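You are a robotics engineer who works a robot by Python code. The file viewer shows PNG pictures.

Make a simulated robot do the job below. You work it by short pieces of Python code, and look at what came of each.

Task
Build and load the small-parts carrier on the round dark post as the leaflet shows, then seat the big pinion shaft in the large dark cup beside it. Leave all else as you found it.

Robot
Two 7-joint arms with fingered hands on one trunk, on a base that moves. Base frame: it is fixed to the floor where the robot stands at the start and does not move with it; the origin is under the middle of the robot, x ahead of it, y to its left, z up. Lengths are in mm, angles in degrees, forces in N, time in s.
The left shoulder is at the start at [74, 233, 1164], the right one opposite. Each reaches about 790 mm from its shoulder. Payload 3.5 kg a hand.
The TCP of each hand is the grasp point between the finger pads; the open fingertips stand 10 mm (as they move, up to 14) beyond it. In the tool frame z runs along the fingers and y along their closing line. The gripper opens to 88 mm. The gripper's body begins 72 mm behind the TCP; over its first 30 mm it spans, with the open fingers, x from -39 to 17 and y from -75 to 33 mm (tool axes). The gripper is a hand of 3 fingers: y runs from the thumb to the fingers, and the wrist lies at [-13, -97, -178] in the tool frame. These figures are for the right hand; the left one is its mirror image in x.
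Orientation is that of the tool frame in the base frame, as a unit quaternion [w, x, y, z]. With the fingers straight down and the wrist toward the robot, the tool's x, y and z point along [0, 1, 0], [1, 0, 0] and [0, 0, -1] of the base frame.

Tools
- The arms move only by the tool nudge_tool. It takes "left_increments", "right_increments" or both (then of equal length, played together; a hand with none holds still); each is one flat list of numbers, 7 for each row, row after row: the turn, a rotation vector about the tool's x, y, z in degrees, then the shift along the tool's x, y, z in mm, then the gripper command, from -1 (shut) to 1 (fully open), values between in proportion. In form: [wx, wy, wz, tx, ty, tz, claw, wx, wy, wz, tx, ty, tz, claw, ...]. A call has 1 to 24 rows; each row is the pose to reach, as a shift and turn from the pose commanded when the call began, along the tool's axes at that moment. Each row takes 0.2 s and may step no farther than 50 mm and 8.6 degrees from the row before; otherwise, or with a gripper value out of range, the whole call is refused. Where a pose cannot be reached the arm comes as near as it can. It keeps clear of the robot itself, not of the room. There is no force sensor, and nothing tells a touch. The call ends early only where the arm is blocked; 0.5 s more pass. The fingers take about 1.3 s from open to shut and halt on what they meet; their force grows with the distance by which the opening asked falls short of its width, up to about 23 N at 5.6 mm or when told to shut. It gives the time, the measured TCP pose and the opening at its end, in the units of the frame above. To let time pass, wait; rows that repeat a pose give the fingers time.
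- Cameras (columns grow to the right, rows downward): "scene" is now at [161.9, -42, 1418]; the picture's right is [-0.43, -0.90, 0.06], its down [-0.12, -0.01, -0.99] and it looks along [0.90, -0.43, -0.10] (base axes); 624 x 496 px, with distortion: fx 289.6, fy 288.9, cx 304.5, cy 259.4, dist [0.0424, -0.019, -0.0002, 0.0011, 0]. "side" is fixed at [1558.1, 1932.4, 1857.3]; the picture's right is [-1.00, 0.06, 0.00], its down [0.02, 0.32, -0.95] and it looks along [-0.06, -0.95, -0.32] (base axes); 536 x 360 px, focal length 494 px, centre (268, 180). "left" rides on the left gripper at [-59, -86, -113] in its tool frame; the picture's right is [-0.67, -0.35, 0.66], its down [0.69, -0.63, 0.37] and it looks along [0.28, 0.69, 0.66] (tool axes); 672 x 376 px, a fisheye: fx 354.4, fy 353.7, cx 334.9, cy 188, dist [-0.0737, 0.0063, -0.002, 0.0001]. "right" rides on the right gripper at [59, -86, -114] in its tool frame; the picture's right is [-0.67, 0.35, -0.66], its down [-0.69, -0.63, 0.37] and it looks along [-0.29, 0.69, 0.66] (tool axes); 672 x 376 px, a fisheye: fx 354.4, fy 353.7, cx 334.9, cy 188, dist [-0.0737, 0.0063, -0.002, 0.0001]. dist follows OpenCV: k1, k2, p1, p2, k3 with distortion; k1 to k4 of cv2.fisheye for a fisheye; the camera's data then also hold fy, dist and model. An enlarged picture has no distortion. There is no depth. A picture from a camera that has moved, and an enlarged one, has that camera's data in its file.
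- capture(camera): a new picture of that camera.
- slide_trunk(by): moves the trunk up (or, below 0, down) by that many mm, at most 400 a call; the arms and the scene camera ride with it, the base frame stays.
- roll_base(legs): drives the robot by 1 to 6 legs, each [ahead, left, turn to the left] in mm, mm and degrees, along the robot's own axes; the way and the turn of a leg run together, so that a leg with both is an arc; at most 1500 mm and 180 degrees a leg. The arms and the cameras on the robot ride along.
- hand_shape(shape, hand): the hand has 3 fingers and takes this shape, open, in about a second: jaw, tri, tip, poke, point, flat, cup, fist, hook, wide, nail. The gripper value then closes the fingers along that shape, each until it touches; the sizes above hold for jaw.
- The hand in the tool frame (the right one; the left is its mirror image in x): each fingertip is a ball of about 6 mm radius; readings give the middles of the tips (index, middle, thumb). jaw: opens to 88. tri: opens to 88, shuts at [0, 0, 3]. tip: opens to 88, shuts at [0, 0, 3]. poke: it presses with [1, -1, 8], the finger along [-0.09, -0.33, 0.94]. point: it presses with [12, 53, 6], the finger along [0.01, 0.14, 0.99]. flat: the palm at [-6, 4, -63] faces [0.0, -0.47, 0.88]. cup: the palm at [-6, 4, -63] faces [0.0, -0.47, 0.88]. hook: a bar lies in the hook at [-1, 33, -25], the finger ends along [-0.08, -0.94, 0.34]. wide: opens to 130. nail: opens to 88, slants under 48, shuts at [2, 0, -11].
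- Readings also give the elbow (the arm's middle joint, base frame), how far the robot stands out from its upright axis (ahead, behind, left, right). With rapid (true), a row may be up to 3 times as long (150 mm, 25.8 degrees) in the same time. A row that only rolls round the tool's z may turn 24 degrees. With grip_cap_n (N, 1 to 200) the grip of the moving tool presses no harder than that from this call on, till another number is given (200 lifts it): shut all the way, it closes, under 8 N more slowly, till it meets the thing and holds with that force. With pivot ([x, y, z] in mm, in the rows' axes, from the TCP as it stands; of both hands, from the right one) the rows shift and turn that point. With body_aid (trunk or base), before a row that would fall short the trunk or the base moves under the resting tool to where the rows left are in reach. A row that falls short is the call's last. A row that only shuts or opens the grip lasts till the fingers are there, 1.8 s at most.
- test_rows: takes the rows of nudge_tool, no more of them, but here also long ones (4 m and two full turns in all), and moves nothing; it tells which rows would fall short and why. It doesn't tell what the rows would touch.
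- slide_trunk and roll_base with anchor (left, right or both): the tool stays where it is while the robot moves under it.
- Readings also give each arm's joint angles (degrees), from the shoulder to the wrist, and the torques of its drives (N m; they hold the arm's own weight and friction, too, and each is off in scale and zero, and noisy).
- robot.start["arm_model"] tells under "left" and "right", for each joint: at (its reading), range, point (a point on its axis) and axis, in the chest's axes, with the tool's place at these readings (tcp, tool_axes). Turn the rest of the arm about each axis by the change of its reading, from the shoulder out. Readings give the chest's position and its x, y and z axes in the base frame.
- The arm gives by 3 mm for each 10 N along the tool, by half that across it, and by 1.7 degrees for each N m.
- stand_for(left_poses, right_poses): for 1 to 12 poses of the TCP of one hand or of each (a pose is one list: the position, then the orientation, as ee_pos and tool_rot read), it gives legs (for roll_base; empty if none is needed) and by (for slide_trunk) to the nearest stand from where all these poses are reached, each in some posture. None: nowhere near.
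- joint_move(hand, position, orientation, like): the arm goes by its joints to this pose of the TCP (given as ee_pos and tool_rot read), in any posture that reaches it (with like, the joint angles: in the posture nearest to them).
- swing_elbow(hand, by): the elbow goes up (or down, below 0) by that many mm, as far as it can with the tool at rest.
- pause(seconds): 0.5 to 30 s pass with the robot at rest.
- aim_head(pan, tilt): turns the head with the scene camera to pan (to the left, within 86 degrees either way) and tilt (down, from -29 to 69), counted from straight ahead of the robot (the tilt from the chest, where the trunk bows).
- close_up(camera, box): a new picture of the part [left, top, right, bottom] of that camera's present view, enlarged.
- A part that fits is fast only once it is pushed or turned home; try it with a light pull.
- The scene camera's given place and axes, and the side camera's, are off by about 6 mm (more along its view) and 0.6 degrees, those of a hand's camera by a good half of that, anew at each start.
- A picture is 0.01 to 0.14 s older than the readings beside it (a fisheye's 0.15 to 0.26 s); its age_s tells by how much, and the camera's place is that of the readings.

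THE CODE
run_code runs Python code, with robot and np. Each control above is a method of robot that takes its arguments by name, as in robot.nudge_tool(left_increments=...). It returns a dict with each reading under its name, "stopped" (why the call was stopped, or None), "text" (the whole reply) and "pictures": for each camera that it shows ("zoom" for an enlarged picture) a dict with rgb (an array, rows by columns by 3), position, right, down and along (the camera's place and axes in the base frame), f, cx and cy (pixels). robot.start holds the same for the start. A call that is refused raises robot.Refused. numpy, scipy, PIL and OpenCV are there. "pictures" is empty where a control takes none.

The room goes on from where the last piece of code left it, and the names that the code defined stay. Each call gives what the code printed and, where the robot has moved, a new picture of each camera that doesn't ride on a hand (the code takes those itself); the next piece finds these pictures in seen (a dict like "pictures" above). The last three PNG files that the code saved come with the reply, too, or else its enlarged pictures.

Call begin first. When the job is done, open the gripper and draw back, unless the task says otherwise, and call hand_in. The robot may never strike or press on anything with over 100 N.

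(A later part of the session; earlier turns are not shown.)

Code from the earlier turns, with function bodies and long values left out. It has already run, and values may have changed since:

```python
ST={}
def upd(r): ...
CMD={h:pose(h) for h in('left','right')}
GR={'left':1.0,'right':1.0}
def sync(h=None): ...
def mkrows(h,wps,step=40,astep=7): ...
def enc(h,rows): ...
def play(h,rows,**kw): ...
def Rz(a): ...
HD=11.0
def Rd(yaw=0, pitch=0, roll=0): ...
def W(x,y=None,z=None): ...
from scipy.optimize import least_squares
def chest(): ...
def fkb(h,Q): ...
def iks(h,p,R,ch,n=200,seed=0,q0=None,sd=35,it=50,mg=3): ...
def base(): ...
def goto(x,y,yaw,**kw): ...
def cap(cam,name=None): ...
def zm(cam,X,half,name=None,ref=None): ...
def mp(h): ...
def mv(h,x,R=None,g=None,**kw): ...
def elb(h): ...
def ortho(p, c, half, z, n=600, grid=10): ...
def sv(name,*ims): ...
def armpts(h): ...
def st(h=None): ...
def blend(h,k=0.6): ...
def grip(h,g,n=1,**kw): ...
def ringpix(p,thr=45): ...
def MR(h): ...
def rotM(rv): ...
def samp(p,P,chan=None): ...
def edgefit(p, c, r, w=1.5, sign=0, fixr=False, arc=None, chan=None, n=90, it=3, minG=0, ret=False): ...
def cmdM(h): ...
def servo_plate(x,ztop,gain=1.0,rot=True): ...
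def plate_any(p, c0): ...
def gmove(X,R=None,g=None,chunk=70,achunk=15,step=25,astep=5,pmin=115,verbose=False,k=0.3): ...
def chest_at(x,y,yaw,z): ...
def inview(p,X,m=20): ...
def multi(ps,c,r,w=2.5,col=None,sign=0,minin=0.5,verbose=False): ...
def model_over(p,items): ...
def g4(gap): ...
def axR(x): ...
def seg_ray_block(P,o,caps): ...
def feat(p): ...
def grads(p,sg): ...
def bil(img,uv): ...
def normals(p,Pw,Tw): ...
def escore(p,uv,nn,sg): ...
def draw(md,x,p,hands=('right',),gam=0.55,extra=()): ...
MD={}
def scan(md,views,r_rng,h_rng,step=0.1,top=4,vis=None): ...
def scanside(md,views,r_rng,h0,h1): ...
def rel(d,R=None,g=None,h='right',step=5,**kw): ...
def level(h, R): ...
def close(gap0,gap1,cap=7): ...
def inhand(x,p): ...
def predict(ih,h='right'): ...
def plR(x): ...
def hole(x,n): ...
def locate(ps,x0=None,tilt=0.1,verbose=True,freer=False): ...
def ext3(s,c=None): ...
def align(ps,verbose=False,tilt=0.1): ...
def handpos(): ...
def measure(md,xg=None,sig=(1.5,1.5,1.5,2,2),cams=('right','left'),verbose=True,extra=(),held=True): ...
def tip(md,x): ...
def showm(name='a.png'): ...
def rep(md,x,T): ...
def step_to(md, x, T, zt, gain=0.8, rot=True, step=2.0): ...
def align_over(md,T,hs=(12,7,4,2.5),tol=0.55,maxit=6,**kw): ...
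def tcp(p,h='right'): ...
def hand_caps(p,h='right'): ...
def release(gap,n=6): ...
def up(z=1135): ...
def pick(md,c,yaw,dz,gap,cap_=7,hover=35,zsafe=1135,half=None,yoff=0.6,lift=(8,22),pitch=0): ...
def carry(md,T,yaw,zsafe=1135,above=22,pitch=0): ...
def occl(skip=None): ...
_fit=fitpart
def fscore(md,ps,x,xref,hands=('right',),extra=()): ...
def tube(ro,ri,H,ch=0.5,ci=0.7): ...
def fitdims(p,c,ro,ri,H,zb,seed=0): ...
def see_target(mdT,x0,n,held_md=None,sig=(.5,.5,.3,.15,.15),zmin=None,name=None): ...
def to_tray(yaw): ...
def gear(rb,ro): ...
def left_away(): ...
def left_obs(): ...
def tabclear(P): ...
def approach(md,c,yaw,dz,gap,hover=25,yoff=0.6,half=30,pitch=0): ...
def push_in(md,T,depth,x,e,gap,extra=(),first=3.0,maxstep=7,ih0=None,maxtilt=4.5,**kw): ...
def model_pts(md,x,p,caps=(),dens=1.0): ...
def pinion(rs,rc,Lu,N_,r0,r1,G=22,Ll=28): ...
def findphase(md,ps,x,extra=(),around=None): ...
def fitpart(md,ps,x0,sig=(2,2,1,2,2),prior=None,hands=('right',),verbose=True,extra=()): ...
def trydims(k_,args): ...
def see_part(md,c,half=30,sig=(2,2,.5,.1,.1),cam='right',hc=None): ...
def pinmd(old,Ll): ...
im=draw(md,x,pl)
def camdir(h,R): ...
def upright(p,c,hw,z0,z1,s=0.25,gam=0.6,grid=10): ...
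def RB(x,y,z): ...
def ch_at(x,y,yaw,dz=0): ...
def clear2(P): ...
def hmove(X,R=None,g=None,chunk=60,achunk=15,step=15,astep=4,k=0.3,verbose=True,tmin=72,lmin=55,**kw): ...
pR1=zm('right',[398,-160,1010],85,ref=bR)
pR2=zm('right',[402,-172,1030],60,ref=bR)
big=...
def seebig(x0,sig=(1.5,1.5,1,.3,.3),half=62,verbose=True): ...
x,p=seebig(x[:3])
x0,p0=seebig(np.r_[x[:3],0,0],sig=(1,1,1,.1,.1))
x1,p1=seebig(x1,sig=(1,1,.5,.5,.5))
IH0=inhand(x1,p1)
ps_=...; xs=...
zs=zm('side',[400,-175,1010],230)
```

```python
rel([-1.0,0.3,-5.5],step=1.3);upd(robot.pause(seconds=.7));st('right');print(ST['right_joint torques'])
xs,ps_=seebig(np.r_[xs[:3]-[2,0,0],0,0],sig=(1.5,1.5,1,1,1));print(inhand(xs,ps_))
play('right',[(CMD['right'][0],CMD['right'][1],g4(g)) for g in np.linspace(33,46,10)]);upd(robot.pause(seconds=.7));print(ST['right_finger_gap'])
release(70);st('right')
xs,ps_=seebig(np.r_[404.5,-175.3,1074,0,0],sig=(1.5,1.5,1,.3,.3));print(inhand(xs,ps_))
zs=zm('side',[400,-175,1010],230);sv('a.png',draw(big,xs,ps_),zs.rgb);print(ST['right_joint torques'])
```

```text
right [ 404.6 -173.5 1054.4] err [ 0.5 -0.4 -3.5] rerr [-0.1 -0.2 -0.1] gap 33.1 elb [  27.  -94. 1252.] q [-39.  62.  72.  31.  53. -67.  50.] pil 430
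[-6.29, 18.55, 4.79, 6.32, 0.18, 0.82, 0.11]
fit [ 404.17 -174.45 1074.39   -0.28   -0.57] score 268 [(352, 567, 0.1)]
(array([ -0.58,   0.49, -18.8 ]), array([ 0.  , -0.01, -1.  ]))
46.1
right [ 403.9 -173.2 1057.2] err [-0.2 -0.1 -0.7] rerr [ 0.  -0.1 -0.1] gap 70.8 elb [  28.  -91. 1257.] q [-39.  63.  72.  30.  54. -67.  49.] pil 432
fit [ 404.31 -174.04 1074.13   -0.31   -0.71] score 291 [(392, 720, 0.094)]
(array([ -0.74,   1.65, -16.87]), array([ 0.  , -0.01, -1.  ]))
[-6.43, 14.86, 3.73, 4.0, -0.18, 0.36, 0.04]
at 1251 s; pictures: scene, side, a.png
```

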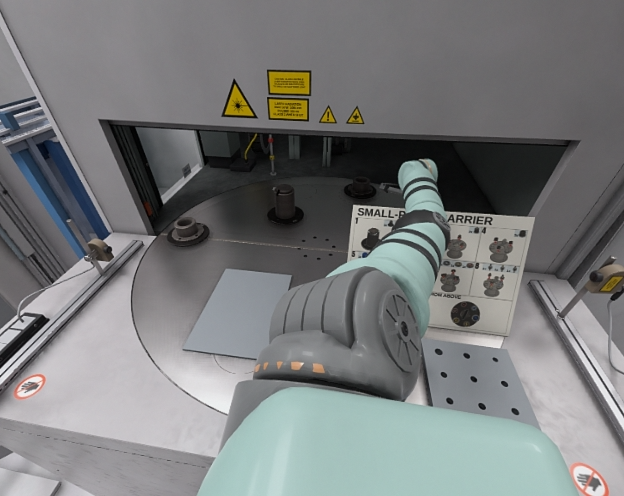

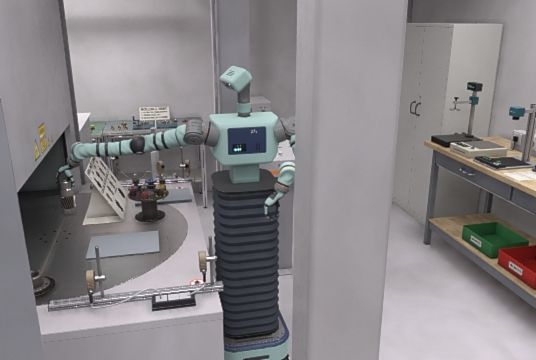

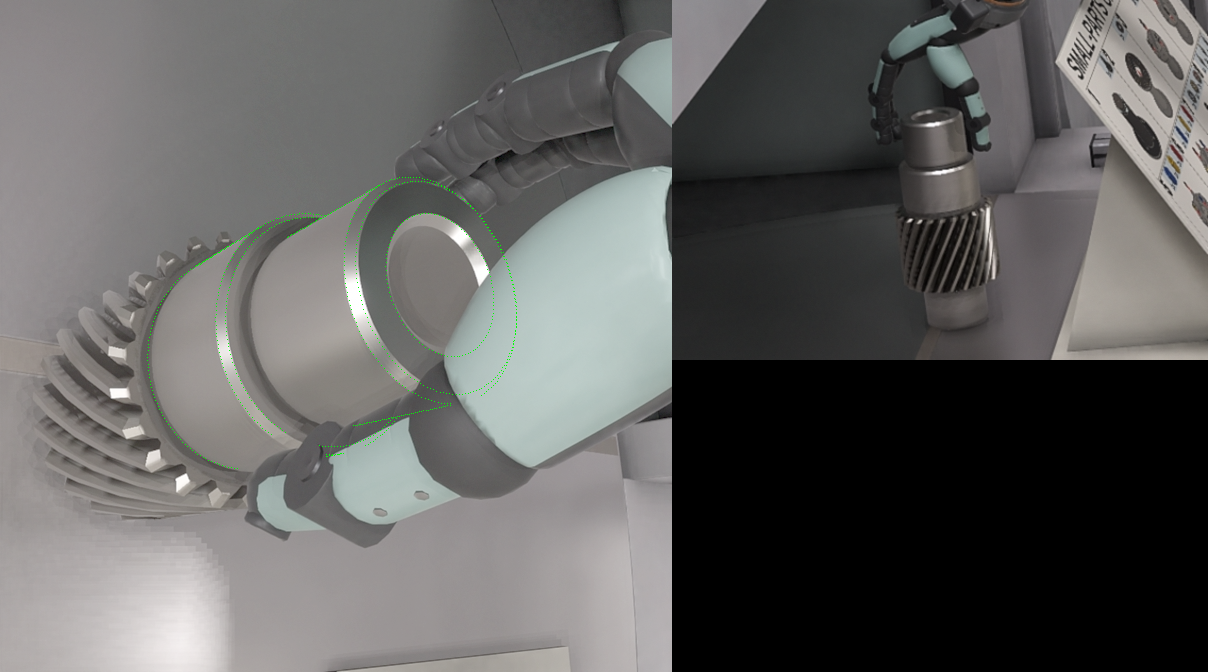

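```python
def tauF(h='right',q=None):
    q=ST[h+'_joint angles'] if q is None else q
    a,b,P,A=fkb(h,np.array([q],float));cp,cR=chest()
    Jv=np.cross(A[0],a[0][None]-P[0])/1000.
    return Jv@cR.T@Rz(HD)   # rows: joints; columns: M-frame force that the hand exerts
Jf=tauF();print(Jf.round(3))
t0=np.array([-6.35,15.15,3.62,4.1,-0.16,0.36,0.035]);t1=np.array([-10.1,25.88,7.18,9.65,-0.73,2.38,0.29])
print((t1-t0)/Jf[:,2])
w=np.array([1/.5,1/.6,1/.25,1/.25,1/.08,1/.08,1/.02])
print(np.linalg.lstsq(Jf*w[:,None],(t1-t0)*w,rcond=None)[0])
```

```text
[[ 0.07  0.47 -0.19]
 [ 0.33  0.33  0.53]
 [ 0.07  0.03  0.13]
 [ 0.18  0.29  0.23]
 [ 0.01  0.18 -0.03]
 [ 0.16  0.08  0.07]
 [ 0.02  0.02  0.01]]
[19.72 20.15 27.31 24.45 19.28 30.62 32.72]
[ 4.31 -0.2  20.32]
at 1251 s; pictures: none, as the robot has not moved
```

```python
def Fz(t0):
    Jf=tauF();d=np.array(ST['right_joint torques'])-t0
    return np.linalg.lstsq(Jf*w[:,None],d*w,rcond=None)[0]
def trial(nst=4,stp=3.5,maxslip=3.5):
    global xs,ps_,IH0
    xs,ps_=seebig(xs,sig=(1,1,.7,.5,.5),verbose=False);IH0=inhand(xs,ps_);print('ih0',IH0[0].round(1),ST['right_finger_gap'],ST['right_fingertips'],'F',Fz(T0).round(1))
    for i in range(nst):
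        rel([0,0,stp],step=1.3);upd(robot.pause(seconds=.7))
        t,R_=mp('right');xg=np.r_[t+R_@IH0[0],xs[3:]];xg[2]-=0.7
        xs,ps_=seebig(xg,sig=(1,1,1.5,1,1),verbose=False);ih=inhand(xs,ps_)
        print(i,'sag',(t-cmdM('right')).round(1),'shaft',xs.round(1),'ih',ih[0].round(1),ST['right_finger_gap'],ST['right_fingertips'],'F',Fz(T0).round(1))
        if ih[0][2]-IH0[0][2]>maxslip: break
upd(robot.hand_shape(shape='jaw',hand='right'));GR['right']=1.0;print(ST['right_fingertips'])
ih=inhand(xs,ps_);Rm=mp('right')[1]
d=Rm@(ih[0]-np.array([-1.6,0.8,-26]));print(d)
rel(d,g=g4(60),step=3);upd(robot.pause(seconds=.7));T0=np.array(ST['right_joint torques'])
xs,ps_=seebig(xs,sig=(1,1,.7,.3,.3));print(inhand(xs,ps_)[0],ST['right_fingertips'],clear2(armpts('right')))
play('right',[(CMD['right'][0],CMD['right'][1],g4(g)) for g in (56,52,48)]);grip('right',-1,grip_cap_n=200);upd(robot.pause(seconds=1.5))
trial()
zs=zm('side',[400,-175,1010],230);sv('a.png',draw(big,xs,ps_),zs.rgb)
```

```text
[[4.3, 48.7, 1.7], [-8.6, 49.5, 4.0], [0.5, -50.0, 1.3]]
[ 1.19  0.33 -9.13]
fit [ 405.51 -174.15 1074.07   -0.46   -0.74] score 245 [(341, 571, 0.092)]
[ -2.37  -0.26 -25.29] [[4.8, 36.1, 4.0], [-9.2, 36.1, 3.0], [0.4, -37.3, 2.9]] (np.float64(130.11253678403972), np.float64(63.80981957388489), np.float64(113.87038381681792))
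ih0 [ -2.5  -0.3 -25.4] 34.0 [[5.4, 23.5, 3.0], [-8.7, 25.2, 2.8], [0.3, -26.2, 2.4]] F [-0.2 -0.3 -0. ]
0 sag [-0.4  1.2 -2.8] shaft [ 404.  -175.6 1075.1   -0.5   -0.8] ih [ -2.2  -0.3 -25.2] 34.1 [[4.8, 23.9, 3.8], [-8.7, 25.2, 2.8], [0.3, -26.2, 2.4]] F [-2.2  0.3  7.6]
1 sag [ 1.5 -0.7 -6.5] shaft [ 404.9 -174.7 1074.1   -0.4   -0.5] ih [ -2.3  -0.7 -24. ] 32.7 [[4.8, 23.9, 3.8], [-8.7, 25.2, 2.8], [-0.4, -27.9, 2.4]] F [ 3.8 -0.7 19.2]
2 sag [ 1.5  0.  -7.5] shaft [ 405.7 -174.7 1074.3   -0.3   -0.3] ih [ -2.5  -0.8 -23.1] 32.9 [[4.8, 23.9, 3.8], [-8.7, 25.2, 2.8], [-0.4, -27.9, 2.4]] F [ 3.4 -0.2 21.9]
3 sag [ 2.7 -0.  -6.8] shaft [ 405.6 -174.8 1079.5    0.5    0.2] ih [ -2.8  -1.2 -23.4] 32.7 [[5.0, 23.7, 2.7], [-9.8, 25.0, 2.8], [-0.4, -27.9, 2.4]] F [ 2.3 -0.8 22.2]
at 1265 s; pictures: scene, side, a.png
```

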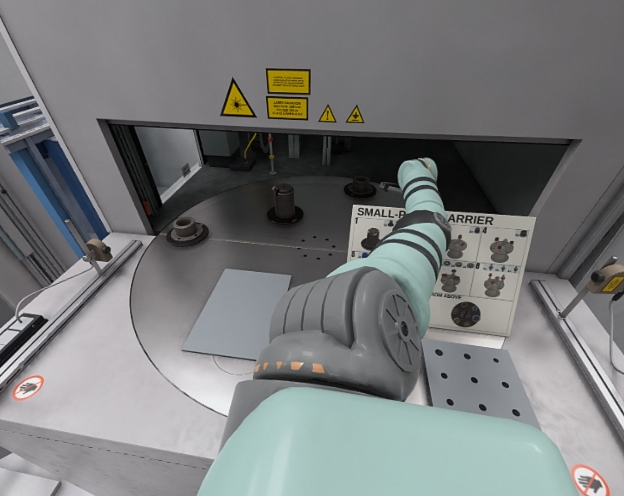

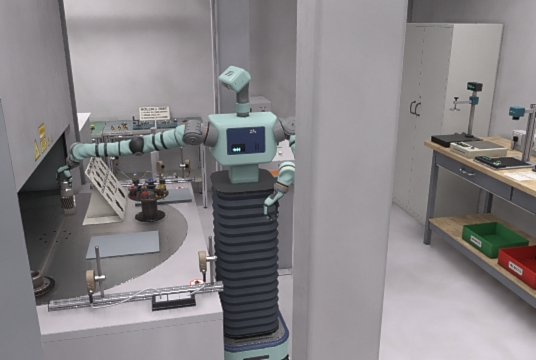

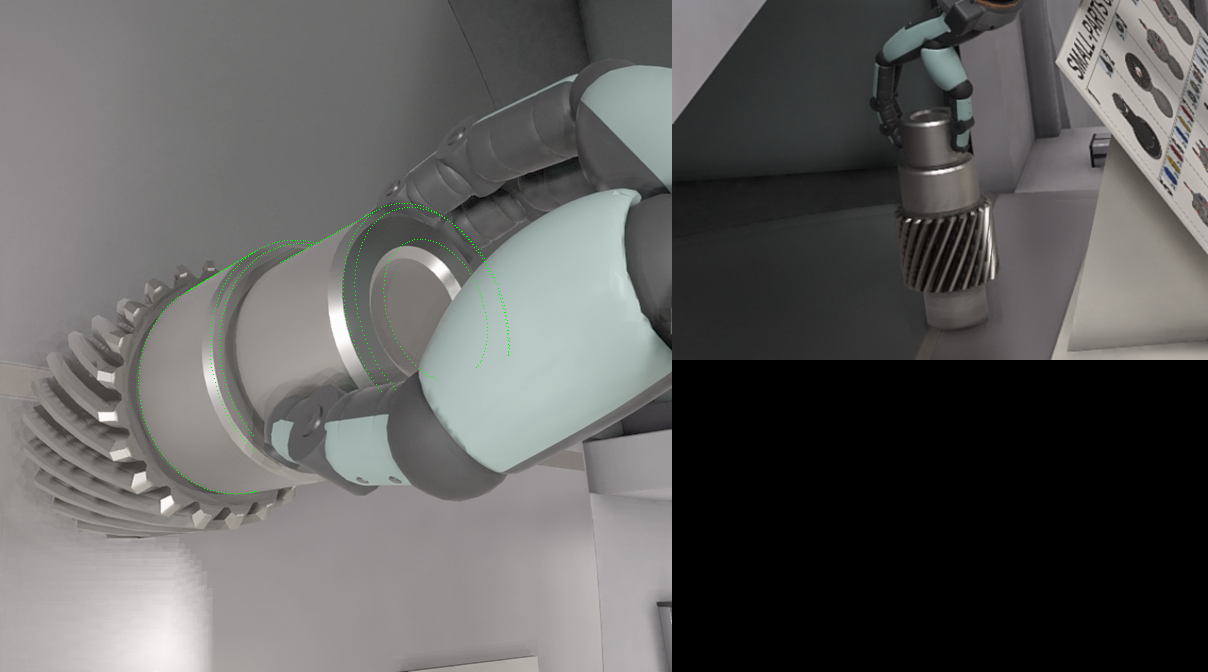

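```python
rel([-0.7,0,-6.0],step=1.3);upd(robot.pause(seconds=.7));print('F',Fz(T0))
play('right',[(CMD['right'][0],CMD['right'][1],g4(g)) for g in np.linspace(33,46,10)]);upd(robot.pause(seconds=.7))
release(70);st('right')
xs,ps_=seebig(np.r_[404.5,-175,1074,0,0],sig=(1.5,1.5,1,.3,.3));print(inhand(xs,ps_))
sv('a.png',draw(big,xs,ps_))
q0=ST['right_joint angles']
for bx,by,dz in [(-476,36,0),(-458,25,0),(-458,25,-50)]:
    out=[]
    for psi in(-70,-60,-50,-40):
        Q,P=iks('right',W([404+12,-160,1052]),Rd(psi),ch_at(bx,by,88.4,dz),n=60,q0=q0,sd=10)
        out.append((psi,int(np.median(Q[:,3])) if len(Q) else None))
    print(bx,by,dz,out)
```

```text
F [-4.96 -1.26  9.47]
right [ 403.7 -172.4 1057. ] err [-0.9  0.4  0.2] rerr [-0.1 -0.2 -0.1] gap 70.9 elb [  28.  -89. 1257.] q [-39.  63.  72.  30.  53. -66.  49.] pil 432
fit [ 405.11 -177.16 1073.88   -0.33   -0.62] score 294 [(393, 752, 0.1)]
(array([ -0.63,   1.47, -17.32]), array([ 0.  , -0.01, -1.  ]))
-476 36 0 [(-70, None), (-60, None), (-50, None), (-40, None)]
-458 25 0 [(-70, None), (-60, 11), (-50, 31), (-40, 37)]
-458 25 -50 [(-70, None), (-60, 26), (-50, 37), (-40, 43)]
at 1273 s; pictures: scene, side, a.png
```

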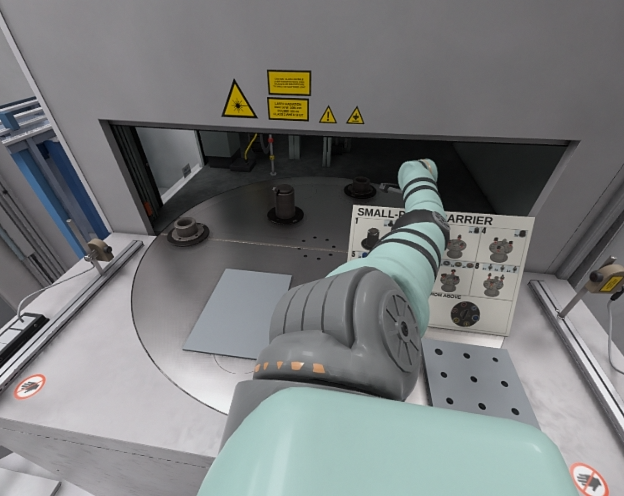

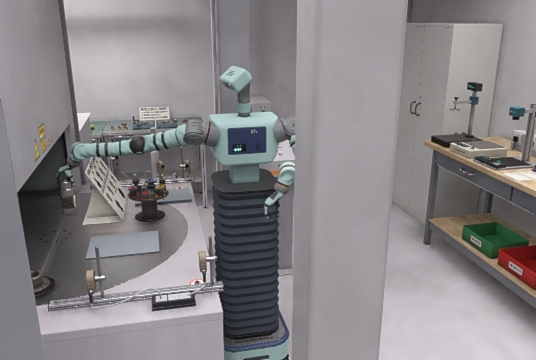

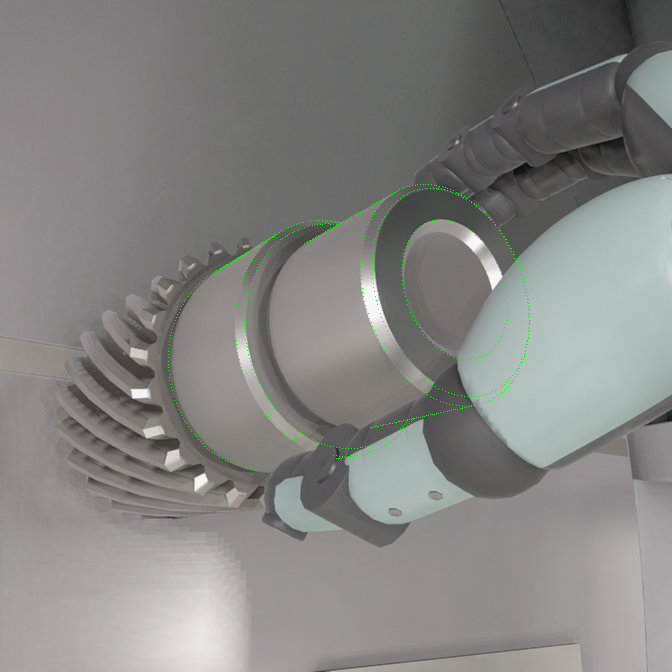

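```python
hmove([395,-165,1105],Rd(-30),step=8)
goto(-459,26,88.45);st('right')
upd(robot.slide_trunk(by=-35.));sync();st('right');print(clear2(armpts('right')),ST['chest position'])
upd(robot.pause(seconds=.5));bB=cap('left');b=base()
zB=zm('left',[b[0]+200,b[1]+150,100],420,ref=bB)
sv('a.png',(255*(bB.rgb/255.)**.7).astype(np.uint8),ortho(zB,[b[0]+200,b[1]+250],200,60,n=600,grid=25))
```

```text
[ 395. -165. 1106.] elb [  15. -115. 1260.] [-45.  60.  77.  44.  57. -79.  58.] carrier 148 leaflet 93 lintel 90 chest z 1327 gap 70.9
base [-458.08   30.06   88.4 ] None
right [ 416.3 -174.8 1103.1] err [0. 0. 0.] rerr [0. 0. 0.] gap 70.9 elb [  34. -125. 1261.] q [-45.  60.  77.  44.  57. -79.  57.] pil 427
right [ 413.6 -173.7 1070.5] err [0. 0. 0.] rerr [0. 0. 0.] gap 70.9 elb [  36. -115. 1220.] q [-42.  60.  81.  44.  54. -80.  56.] pil 432
(np.float64(112.06964931451526), np.float64(78.54122332603707), np.float64(93.92569842118758)) [1556.6, -471.3, 1292.5]
at 1278 s; pictures: scene, side, a.png
```

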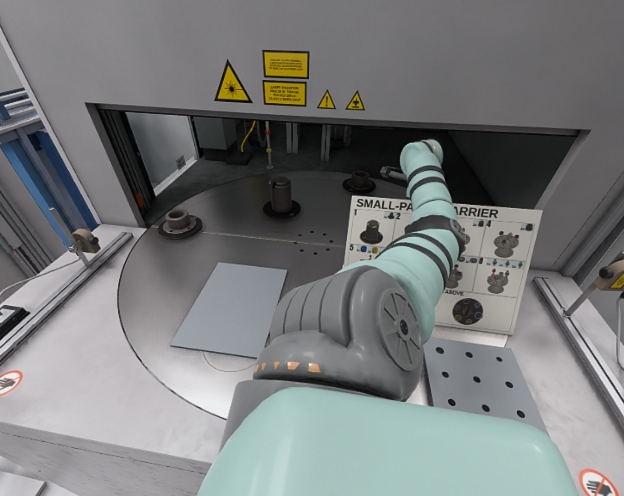

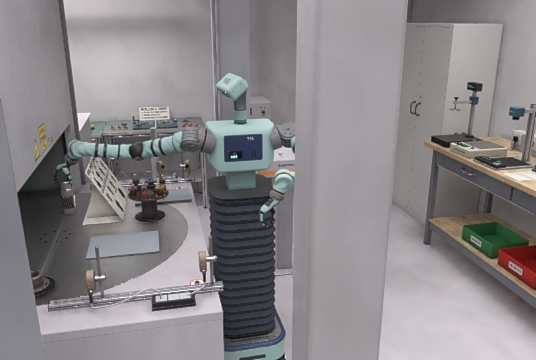

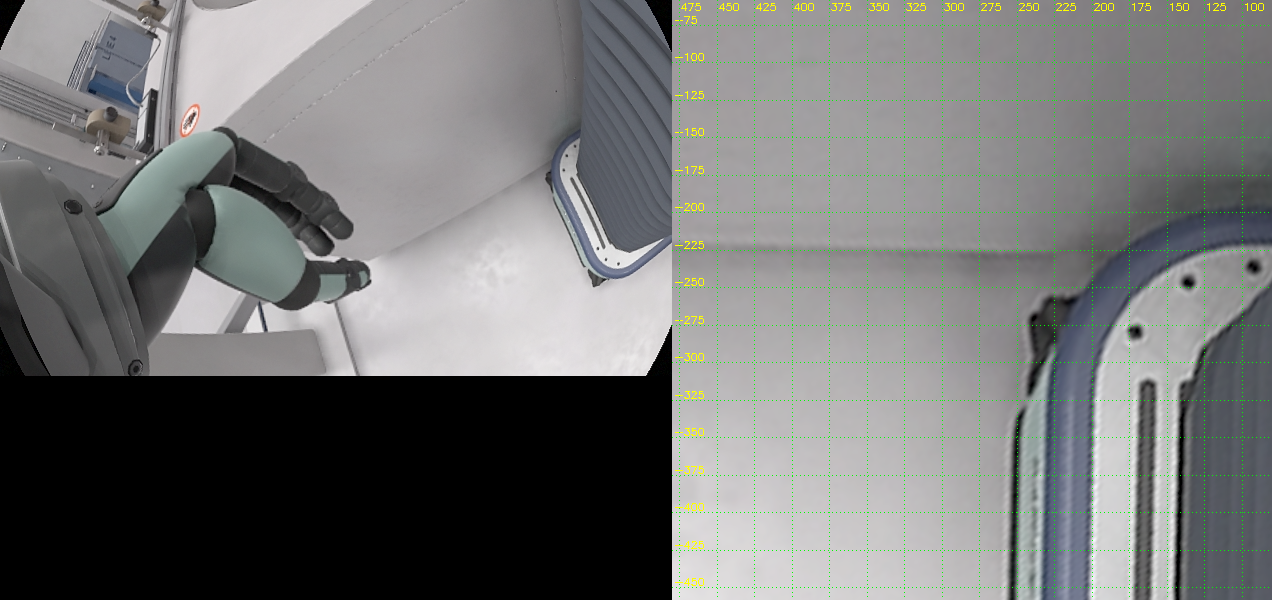

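```python
xs,ps_=seebig(np.r_[404.5,-175.5,1074,0,0],sig=(3,3,1.5,.3,.3));print(inhand(xs,ps_))
zs=zm('side',[400,-175,1010],230);sv('a.png',draw(big,xs,ps_),zs.rgb)
```

```text
fit [ 404.79 -174.17 1075.22   -0.18   -0.44] score 279 [(373, 596, 0.101)]
(array([-4.81, -6.91, -4.16]), array([ 0.  , -0.01, -1.  ]))
at 1278 s; pictures: a.png
```

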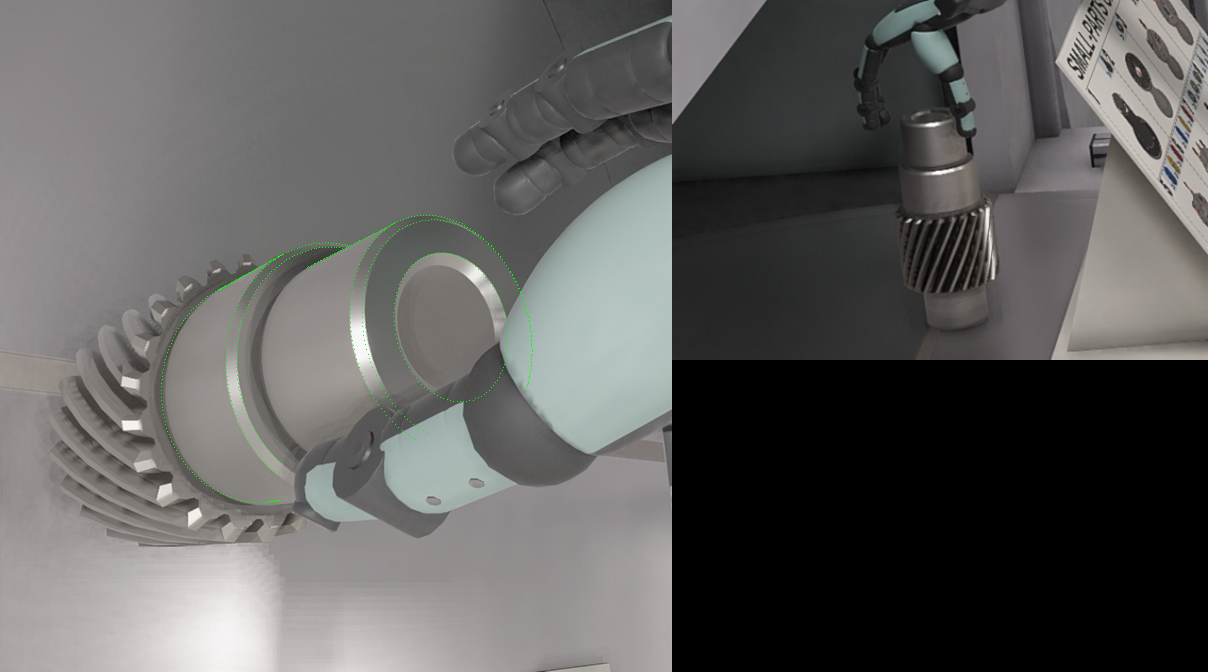

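```python
PV=[pR1,pR2,p0,ps_]
def mkbig(v):
    rb,rt,ch,hs,rs2,c2,hg,c3=v
    return dict(circ=[(rb,0),(rt,0),(22.5,-ch),(rs2-c2,-hs),(rs2,-hs-c3),(rs2,-hg),(22.5,-169.5)],side=[(22.5,-hs+3,-ch),(rs2,-hg,-hs-c3),(22.5,-169.5,-135)],
      solid=[(22.5,-hs,-ch),(rt,-ch,0),(rs2-c2,-hs-c3,-hs-.06),(rs2,-hg,-hs-c3),(34.7,-134.5,-hg-1.5),(22.5,-169.5,-134.5)],r=22.5,L=171,H=171,hc=-60,half=90)
v=np.array([14.2,21.0,1.5,38,27.6,1.5,74,1.5]);Xs=[np.array([404.5,-175,1077.5,0,0])]*4
for it in range(4):
    m=mkbig(v);OB=[]
    for i,p in enumerate(PV):
        Xs[i]=fitpart(m,[p],np.r_[Xs[i][:3],0,0],sig=(1.2,1.2,1.5,.05,.05),prior=(2,2,2,.02,.02),verbose=False)
        _fit(m,[p],Xs[i],sig=(.2,.2,.2,.02,.02),prior=(2,2,2,.02,.02),coarse=False,verbose=False);OB.append(fitpart.obs[0])
    if it==0: print([np.unique(o[6],return_counts=True) for o in OB])
    def f(u):
        m2=mkbig(u[:8]);out=[]
        for i,(p,P,q,nn,w_,k,ids,_) in enumerate(OB):
            P2=P.copy();rr=np.hypot(P[:,0],P[:,1])
            for j,(r_,h_) in enumerate(m['circ']):
                s_=(abs(rr-r_)<1e-3)&(abs(P[:,2]-h_)<1e-3);P2[s_,:2]*=m2['circ'][j][0]/r_;P2[s_,2]=m2['circ'][j][1]
            s_=(abs(rr-v[4])<1e-3)&(P[:,2]<-v[3]-v[7]-1e-3)&(P[:,2]>-v[6]+1e-3);P2[s_,:2]*=u[4]/v[4]
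            out.append(((p.proj(P2+u[8+3*i:11+3*i])-q)*nn).sum(1)*w_)
        return np.concatenate(out+[(u[:8]-v)*0.5])
    s_=least_squares(f,np.r_[v,np.concatenate([x_[:3] for x_ in Xs])],loss='soft_l1',f_scale=.5);v=s_.x[:8];Xs=[np.r_[s_.x[8+3*i:11+3*i],0,0] for i in range(4)]
    print(v.round(2),[x_[:3].round(1) for x_ in Xs])
big=mkbig(v);MD['big']=big
for p,x_ in zip(PV,Xs): xx=fitpart(big,[p],x_,sig=(1,1,1,1,1))
sv('a.png',draw(big,xx,p))
```

```text
[(array([  0,   1,   2,   3,   4,   5, 100, 101]), array([ 78,  74, 127,  75,  85,  26,  76,  82])), (array([  0,   1,   2,   3,   4,   5, 100, 101]), array([ 85,  63, 130,  72,  77,  33,  78,  67])), (array([  0,   1,   2,   3,   4,   5, 100, 101]), array([10, 11, 40, 28, 44, 14, 14,  6])), (array([  0,   1,   2,   3,   4,   5, 100, 101]), array([62, 22, 70, 52, 57, 20, 39, 41]))]
[14.2  20.75  1.88 37.55 27.81  1.52 73.59  1.89] [array([ 403.6, -173.3, 1079.1]), array([ 402.9, -173.6, 1077.7]), array([ 403.6, -173.6, 1079. ]), array([ 403.9, -171.9, 1078.1])]
[14.2  20.66  1.93 37.22 27.86  1.49 73.41  2.06] [array([ 403.6, -173.3, 1079. ]), array([ 402.9, -173.6, 1077.8]), array([ 404.2, -172.5, 1076.1]), array([ 403.8, -171.8, 1078.3])]
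[14.2  20.65  1.92 37.22 27.87  1.51 73.65  2.03] [array([ 403.6, -173.3, 1079. ]), array([ 402.9, -173.6, 1077.8]), array([ 404.1, -172.4, 1076.1]), array([ 403.8, -171.8, 1078.3])]
[14.2  20.65  1.91 37.2  27.87  1.51 73.92  2.03] [array([ 403.6, -173.3, 1079. ]), array([ 402.9, -173.6, 1077.8]), array([ 404.1, -172.4, 1076.2]), array([ 403.8, -171.8, 1078.3])]
fit [ 403.56 -173.22 1079.06   -0.23   -0.16] score 378 [(678, 782, 0.075)]
fit [ 402.85 -173.57 1077.8     0.03   -0.03] score 428 [(694, 767, 0.057)]
fit [ 404.12 -172.47 1076.08    0.1    -0.09] score 303 [(429, 704, 0.037)]
fit [ 403.8  -171.82 1078.29    0.     -0.05] score 298 [(420, 577, 0.047)]
at 1278 s; pictures: a.png
```

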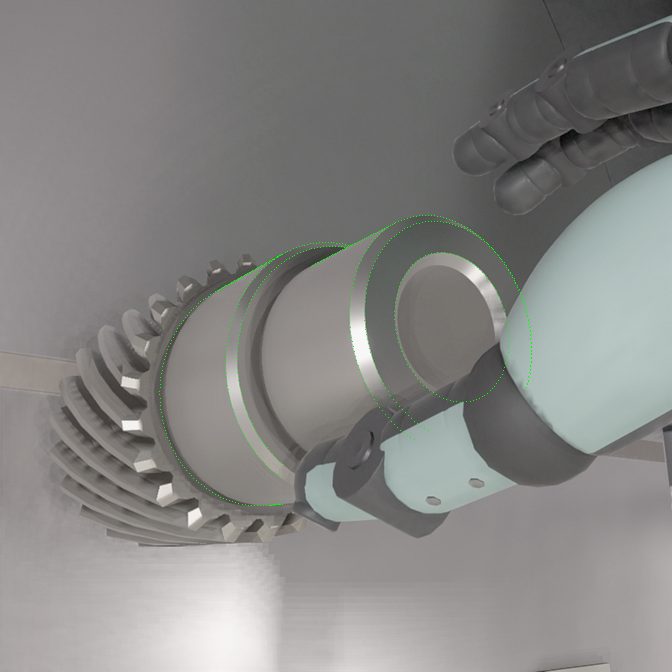

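```python
LB=174.;RBASE=20.7
def seeb(x0,sig=(1.5,1.5,1.5,1.2,1.2),minq=0.5):
    x0=np.r_[x0,0,0][:5];p=zm('right',x0[:3]+[0,0,-30],62)
    x=fitpart(big,[p],x0,sig=sig,verbose=False);q=fitpart.q[0]
    if q[0]<minq*q[1] or q[2]>0.09:
        best=(fitpart.sc,x,q)
        for dz in(-4,4):
            x2=fitpart(big,[p],x0+[0,0,dz,0,0],sig=np.array(sig)*1.3,verbose=False)
            if fitpart.sc>best[0]: best=(fitpart.sc,x2,fitpart.q[0])
        x,q=best[1],best[2]
    seeb.q=q;seeb.p=p;return x,p
def foot(x): return x[:3]-axR(x)[:,2]*LB
def repb(x,p,tag=''):
    ih=inhand(x,p);print(tag,'top',x[:3].round(1),'lean',np.degrees(axR(x)[:2,2]).round(1),'foot',foot(x).round(1),'ih',ih[0].round(1),'gap',ST['right_finger_gap'],'q',seeb.q,'clr %.0f %.0f %.0f'%clear2(armpts('right')));return ih
def centre_on(x,psi,depth=24,gap=64,want=(-1.6,-0.5)):
    R=Rd(psi);Rm=Rz(-HD)@R
    tgt=x[:3]-Rm@np.array([want[0],want[1],-depth])
    c=cmdM('right');hmove([tgt[0],tgt[1],c[2]],CMD['right'][1],g=g4(gap),step=5,verbose=False)
    hmove(tgt,R,g=g4(gap),step=5,verbose=False);blend('right',.4);mv('right',tgt,R);upd(robot.pause(seconds=.5))
    for i in range(3):
        x,p=seeb(np.r_[x[:3],0,0],sig=(1.5,1.5,1.5,.4,.4));ih=repb(x,p,'open')
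        d=Rm@(ih[0]-np.array([want[0],want[1],-depth]))
        if np.hypot(d[0],d[1])<1.1 and abs(d[2])<2: break
        rel(d*.8);upd(robot.pause(seconds=.5))
    return x,p
xs,p=centre_on(np.r_[403.8,-172,1078,0,0],-55)
play('right',[(CMD['right'][0],CMD['right'][1],g4(g)) for g in (58,52,48)],grip_cap_n=12);grip('right',-1,grip_cap_n=12);upd(robot.pause(seconds=.7))
xs,p=seeb(xs);ih=repb(xs,p,'shut');sv('a.png',draw(big,xs,p));st('right')
```

```text
open top [ 404.  -172.9 1077.4] lean [-0.  0.] foot [ 404.1 -173.   903.4] ih [ -1.1  -0.4 -23.3] gap 62.1 q (383, 550, 0.049) clr 99 63 94
shut top [ 404.  -172.9 1077.4] lean [-0.1  0.1] foot [ 404.2 -173.1  903.4] ih [ -0.9  -1.  -23.8] gap 40.0 q (401, 516, 0.049) clr 98 61 96
right [ 405.8 -170.7 1052.9] err [ 0.4  0.8 -1.1] rerr [-0.2 -0.   0.1] gap 40.0 elb [  51.  -87. 1220.] q [-36.  64.  76.  37.  44. -91.  85.] pil 436
at 1286 s; pictures: scene, side, a.png
```

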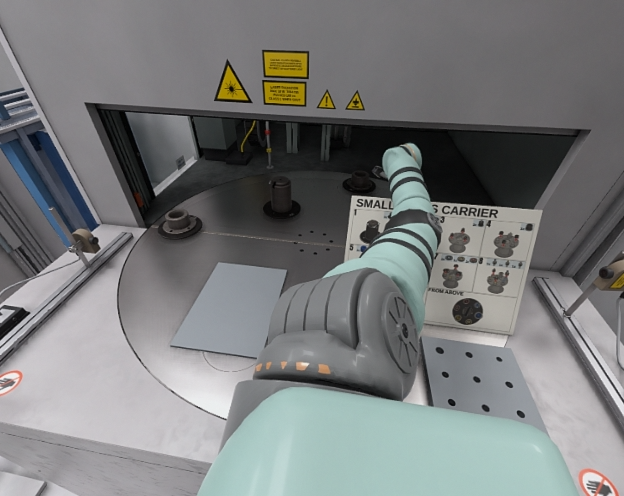

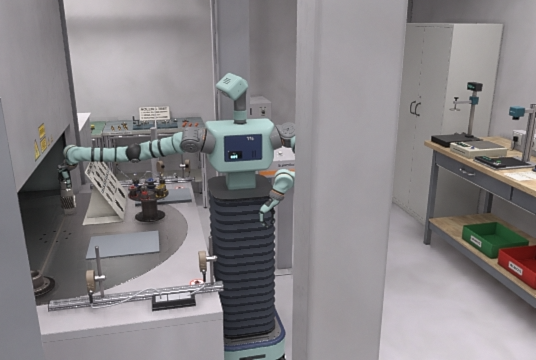

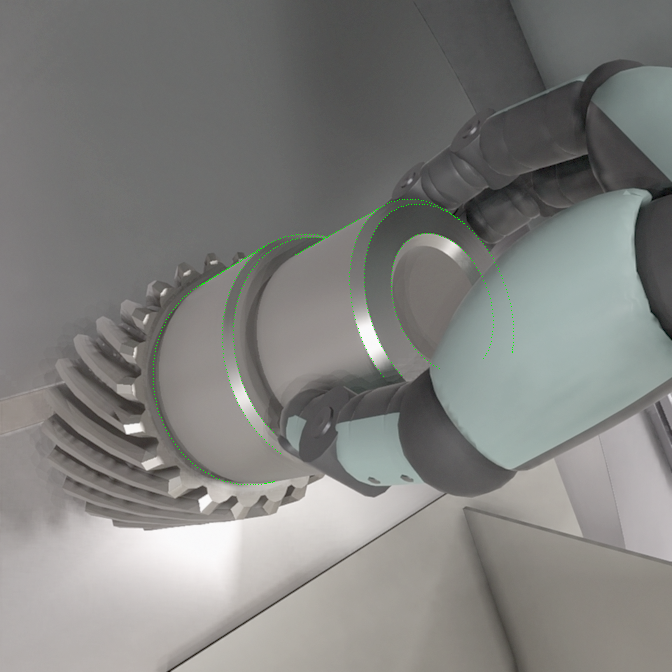

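```python
WK={}
def wk_init(psi,ih):
    Rm=Rz(-HD)@Rd(psi);WK.update(off=np.array([ih[0][0],ih[0][1],0.]),psi=psi,tau=0.,h=LB+ih[0][2]);WK['G']=cmdM('right')+Rm@WK['off']
def wk_pose(G,tau,psi,az=0,k=0.6):
    a=np.radians(abs(tau));h=WK['h'];u=np.sign(tau)*np.array([np.cos(np.radians(az)),np.sin(np.radians(az)),0])
    P=G+u*(h*np.sin(a)+RBASE*(1-np.cos(a)))+[0,0,RBASE*np.sin(a)-h*(1-np.cos(a))]
    R=rotM(np.cross([0,0,1.],u)*abs(tau)*k)@Rd(psi)
    return W(P-(Rz(-HD)@R)@WK['off']),R,-1.0
def wk_run(rows):
    t=robot.test_rows(right_increments=enc('right',rows[-24:]))['text']
    if 'every row' not in t: raise RuntimeError(t)
    r=play('right',rows)
    if r['stopped']: raise RuntimeError(r['stopped'])
    upd(robot.pause(seconds=.5))
def wk_tilt(tau,az=0):
    n=int(np.ceil(abs(tau-WK['tau'])/0.9))+1
    wk_run([wk_pose(WK['G'],t_,WK['psi'],az) for t_ in np.linspace(WK['tau'],tau,n+1)[1:]]);WK['tau']=tau
def wk_roll(psi,az=0,gain=1.0):
    n=int(np.ceil(abs(psi-WK['psi'])/3.5));u=np.sign(WK['tau'])*np.array([np.cos(np.radians(az)),np.sin(np.radians(az)),0])
    D=-np.radians(psi-WK['psi'])*RBASE*gain*np.cross([0,0,1.],u)
    wk_run([wk_pose(WK['G']+D*f_,WK['tau'],WK['psi']+(psi-WK['psi'])*f_,az) for f_ in np.linspace(0,1,n+1)[1:]]);WK['G']=WK['G']+D;WK['psi']=psi
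def wk_see(tag,az=0):
    global xs,ih
    t,R_=mp('right');u=np.array([np.cos(np.radians(az)),np.sin(np.radians(az)),0])*WK['tau'];ax=np.r_[np.radians(u[:2]),1]
    xg=np.r_[t+R_@WK['off']+ax*(-ih[0][2]),-u[1],u[0]]
    xs,p=seeb(xg);ih=repb(xs,p,tag);return draw(big,xs,p)
wk_init(-55,ih)
wk_tilt(-4.5);i1=wk_see('tilted')
wk_roll(-17);i2=wk_see('rolled');zs=zm('side',[360,-165,1080],300)
sv('a.png',i1,i2);sv('b.png',zs.rgb)
```

```text
tilted top [ 393.5 -172.5 1077.7] lean [-4.   0.2] foot [ 405.5 -173.1  904.1] ih [ -0.7  -0.9 -23.3] gap 39.2 q (403, 516, 0.049) clr 86 59 108
rolled top [ 393.  -158.9 1077.2] lean [-3.2 -0.3] foot [ 402.7 -157.9  903.5] ih [ -1.3  -0.5 -23.4] gap 39.1 q (386, 528, 0.044) clr 109 47 133
at 1291 s; pictures: scene, side, a.png, b.png
```

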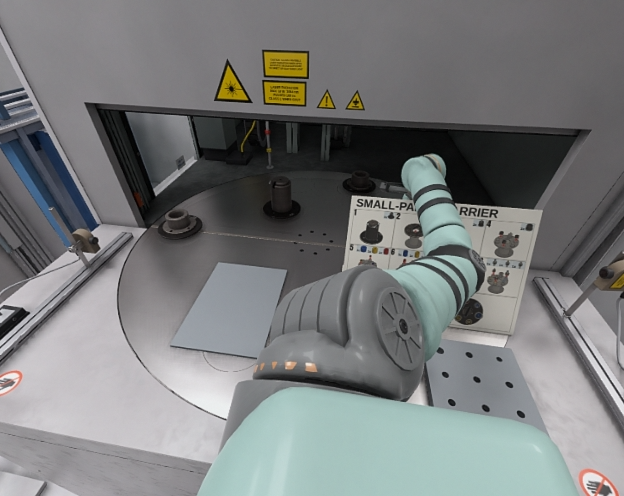

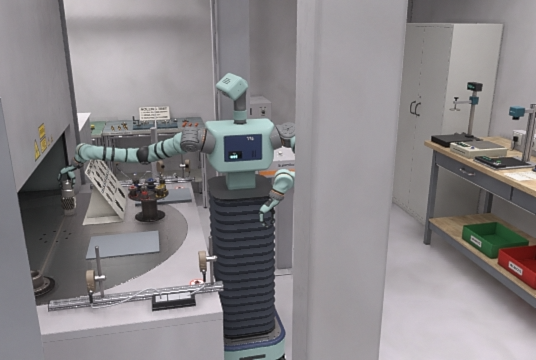

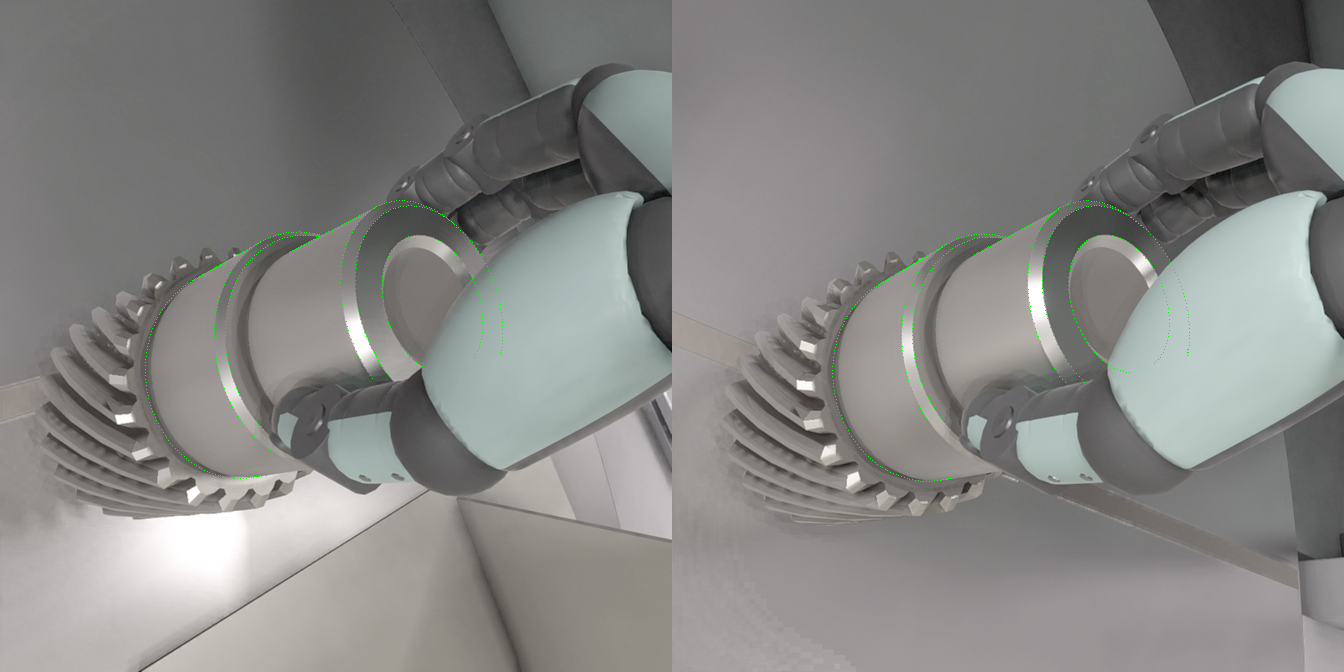

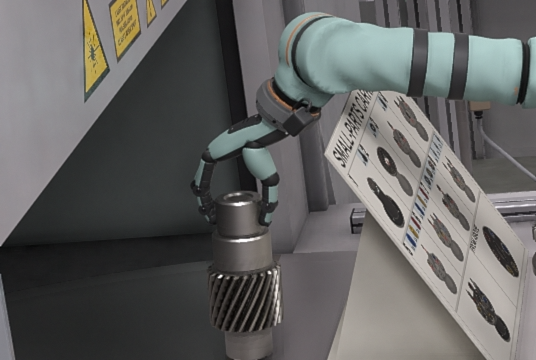

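```python
def wk_fix(az=0,g=0.6):
    u=np.array([np.cos(np.radians(az)),np.sin(np.radians(az))])*WK['tau']*0.88
    e=np.degrees(axR(xs)[:2,2])-u;WK['G']=WK['G']-np.r_[np.radians(e)*WK['h']*g,0];return e
def stroke(psi,az=0,tau=4.5,lmin=44):
    sg=-1 if psi>WK['psi'] else 1
    wk_fix(WK.get('az',0));
    if az!=WK.get('az',0): wk_tilt(0,WK.get('az',0))
    WK['az']=az;wk_tilt(sg*tau,az);wk_roll(psi,az);im=wk_see('psi %d'%psi,az)
    c=clear2(armpts('right'))
    if seeb.q[0]<0.45*seeb.q[1] or np.hypot(*xs[3:])>7 or not(-30<ih[0][2]<-17) or c[0]<72 or c[1]<lmin or c[2]<55:
        sv('a.png',im);raise RuntimeError('check')
    return im
for psi in(-58,-22,-60,-22):
    im=stroke(psi)
zs=zm('side',[360,-120,1080],300);sv('a.png',im,zs.rgb);st('right')
```

```text
psi -58 top [ 412.6 -142.2 1078.2] lean [ 1.5 -0.4] foot [ 408.1 -141.   904.2] ih [ -2.6  -2.6 -22.7] gap 38.1 q (396, 518, 0.046) clr 143 77 80
Traceback (most recent call last):
  File "code165", line 14, in <module>
    im=stroke(psi)
  File "code165", line 8, in stroke
    WK['az']=az;wk_tilt(sg*tau,az);wk_roll(psi,az);im=wk_see('psi %d'%psi,az)
                ~~~~~~~^^^^^^^^^^^
  File "code164", line 17, in wk_tilt
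    wk_run([wk_pose(WK['G'],t_,WK['psi'],az) for t_ in np.linspace(WK['tau'],tau,n+1)[1:]]);WK['tau']=tau
    ~~~~~~^^^^^^^^^^^^^^^^^^^^^^^^^^^^^^^^^^^^^^^^^^^^^^^^^^^^^^^^^^^^^^^^^^^^^^^^^^^^^^^^^
  File "code164", line 11, in wk_run
    if 'every row' not in t: raise RuntimeError(t)
                             ^^^^^^^^^^^^^^^^^^^^^
RuntimeError: right hand would fall short: row 1 (row 1: the arm is stretched; short by 4.0 mm and 0.0 degrees; another posture of the arm reaches the last pose; with body_aid the robot looks for a place from which the rows are in reach)
right fingertips at the last pose, as now bent (base frame): [[2443.0, -470.0, 1052.0], [2434.0, -479.0, 1051.0], [2404.0, -435.0, 1052.0]]
at 1298 s; pictures: scene, side, 3367_zoom.png
```

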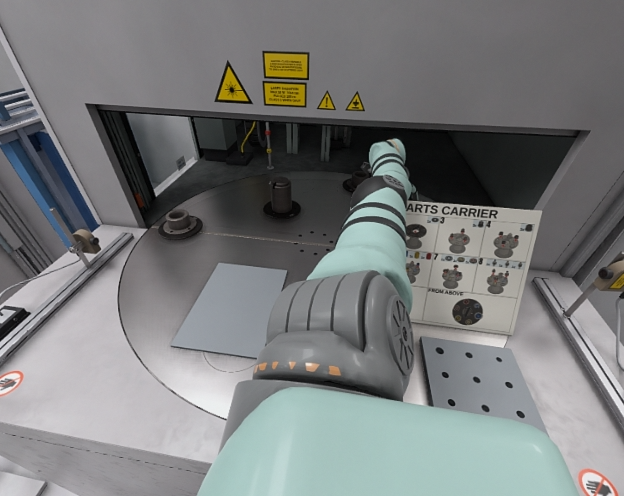

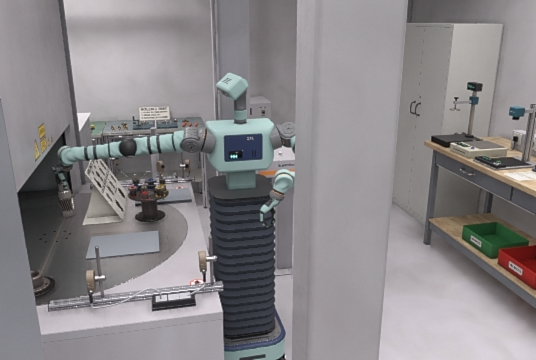

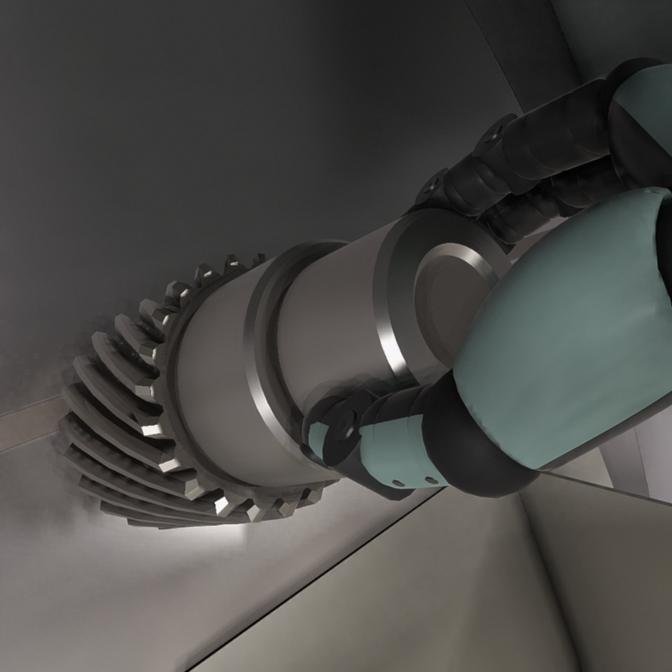

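```python
def stroke(psi,az=0,tau=4.5,lmin=44,dx=0):
    sg=-1 if psi>WK['psi'] else 1
    f=foot(xs);WK['off']=np.array([np.clip(ih[0][0],-3,0),np.clip(ih[0][1],-2,0),0.])
    WK['G']=np.array([f[0],f[1],WK['G'][2]])
    p1,R1,_=wk_pose(WK['G'],sg*tau,WK['psi'],az)
    wk_run(mkrows('right',[(p1,R1,-1.0)],2.6,0.7));WK['tau']=sg*tau;WK['az']=az
    wk_roll(psi,az);im=wk_see('psi %d'%psi,az)
    c=clear2(armpts('right'))
    if seeb.q[0]<0.45*seeb.q[1] or np.hypot(*xs[3:])>7 or not(-30<ih[0][2]<-17) or c[0]<72 or c[1]<lmin or c[2]<55:
        sv('a.png',im);raise RuntimeError('check')
    return im
st('right')
for psi in(-20,-54,-20,-56):
    im=stroke(psi);print('   elb',elb('right').round(0),np.round(ST['right_joint angles']))
zs=zm('side',[360,-120,1080],300);sv('a.png',im,zs.rgb)
```

```text
right [ 415.9 -141.4 1053.4] err [-0.2  1.1 -1.7] rerr [-0.2 -0.3  0.1] gap 38.1 elb [  75.  -26. 1265.] q [-29.  78.  51.  14.  58. -82.  85.] pil 437
psi -20 top [ 398.7 -125.6 1078.3] lean [-2.  -0.4] foot [ 404.8 -124.3  904.4] ih [ -1.1  -0.1 -22.8] gap 38.9 q (397, 533, 0.045) clr 132 53 128
   elb [  11. -157. 1223.] [-52.  54.  67.  61.  66. -73.  62.]
psi -54 top [ 415.1 -109.8 1077.9] lean [ 3.4 -0.3] foot [ 404.9 -108.8  904.2] ih [ -1.7  -2.3 -23. ] gap 38.5 q (374, 487, 0.049) clr 128 75 79
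   elb [  71.  -43. 1250.] [-33.  75.  54.  27.  61. -89.  90.]
psi -20 top [ 394.4  -98.3 1076.9] lean [-3.4  0. ] foot [404.7 -98.4 903.2] ih [ -2.   -0.5 -22.8] gap 39.1 q (371, 507, 0.05) clr 127 49 133
   elb [  11. -152. 1221.] [-52.  55.  64.  66.  65. -75.  69.]
psi -56 top [ 415.1  -85.2 1076.6] lean [ 2.1 -0.3] foot [408.8 -84.2 902.8] ih [ -3.2  -2.3 -22.9] gap 38.4 q (388, 506, 0.049) clr 129 73 80
   elb [  73.  -25. 1250.] [-28.  76.  49.  27.  61. -92.  95.]
at 1320 s; pictures: scene, side, a.png
```

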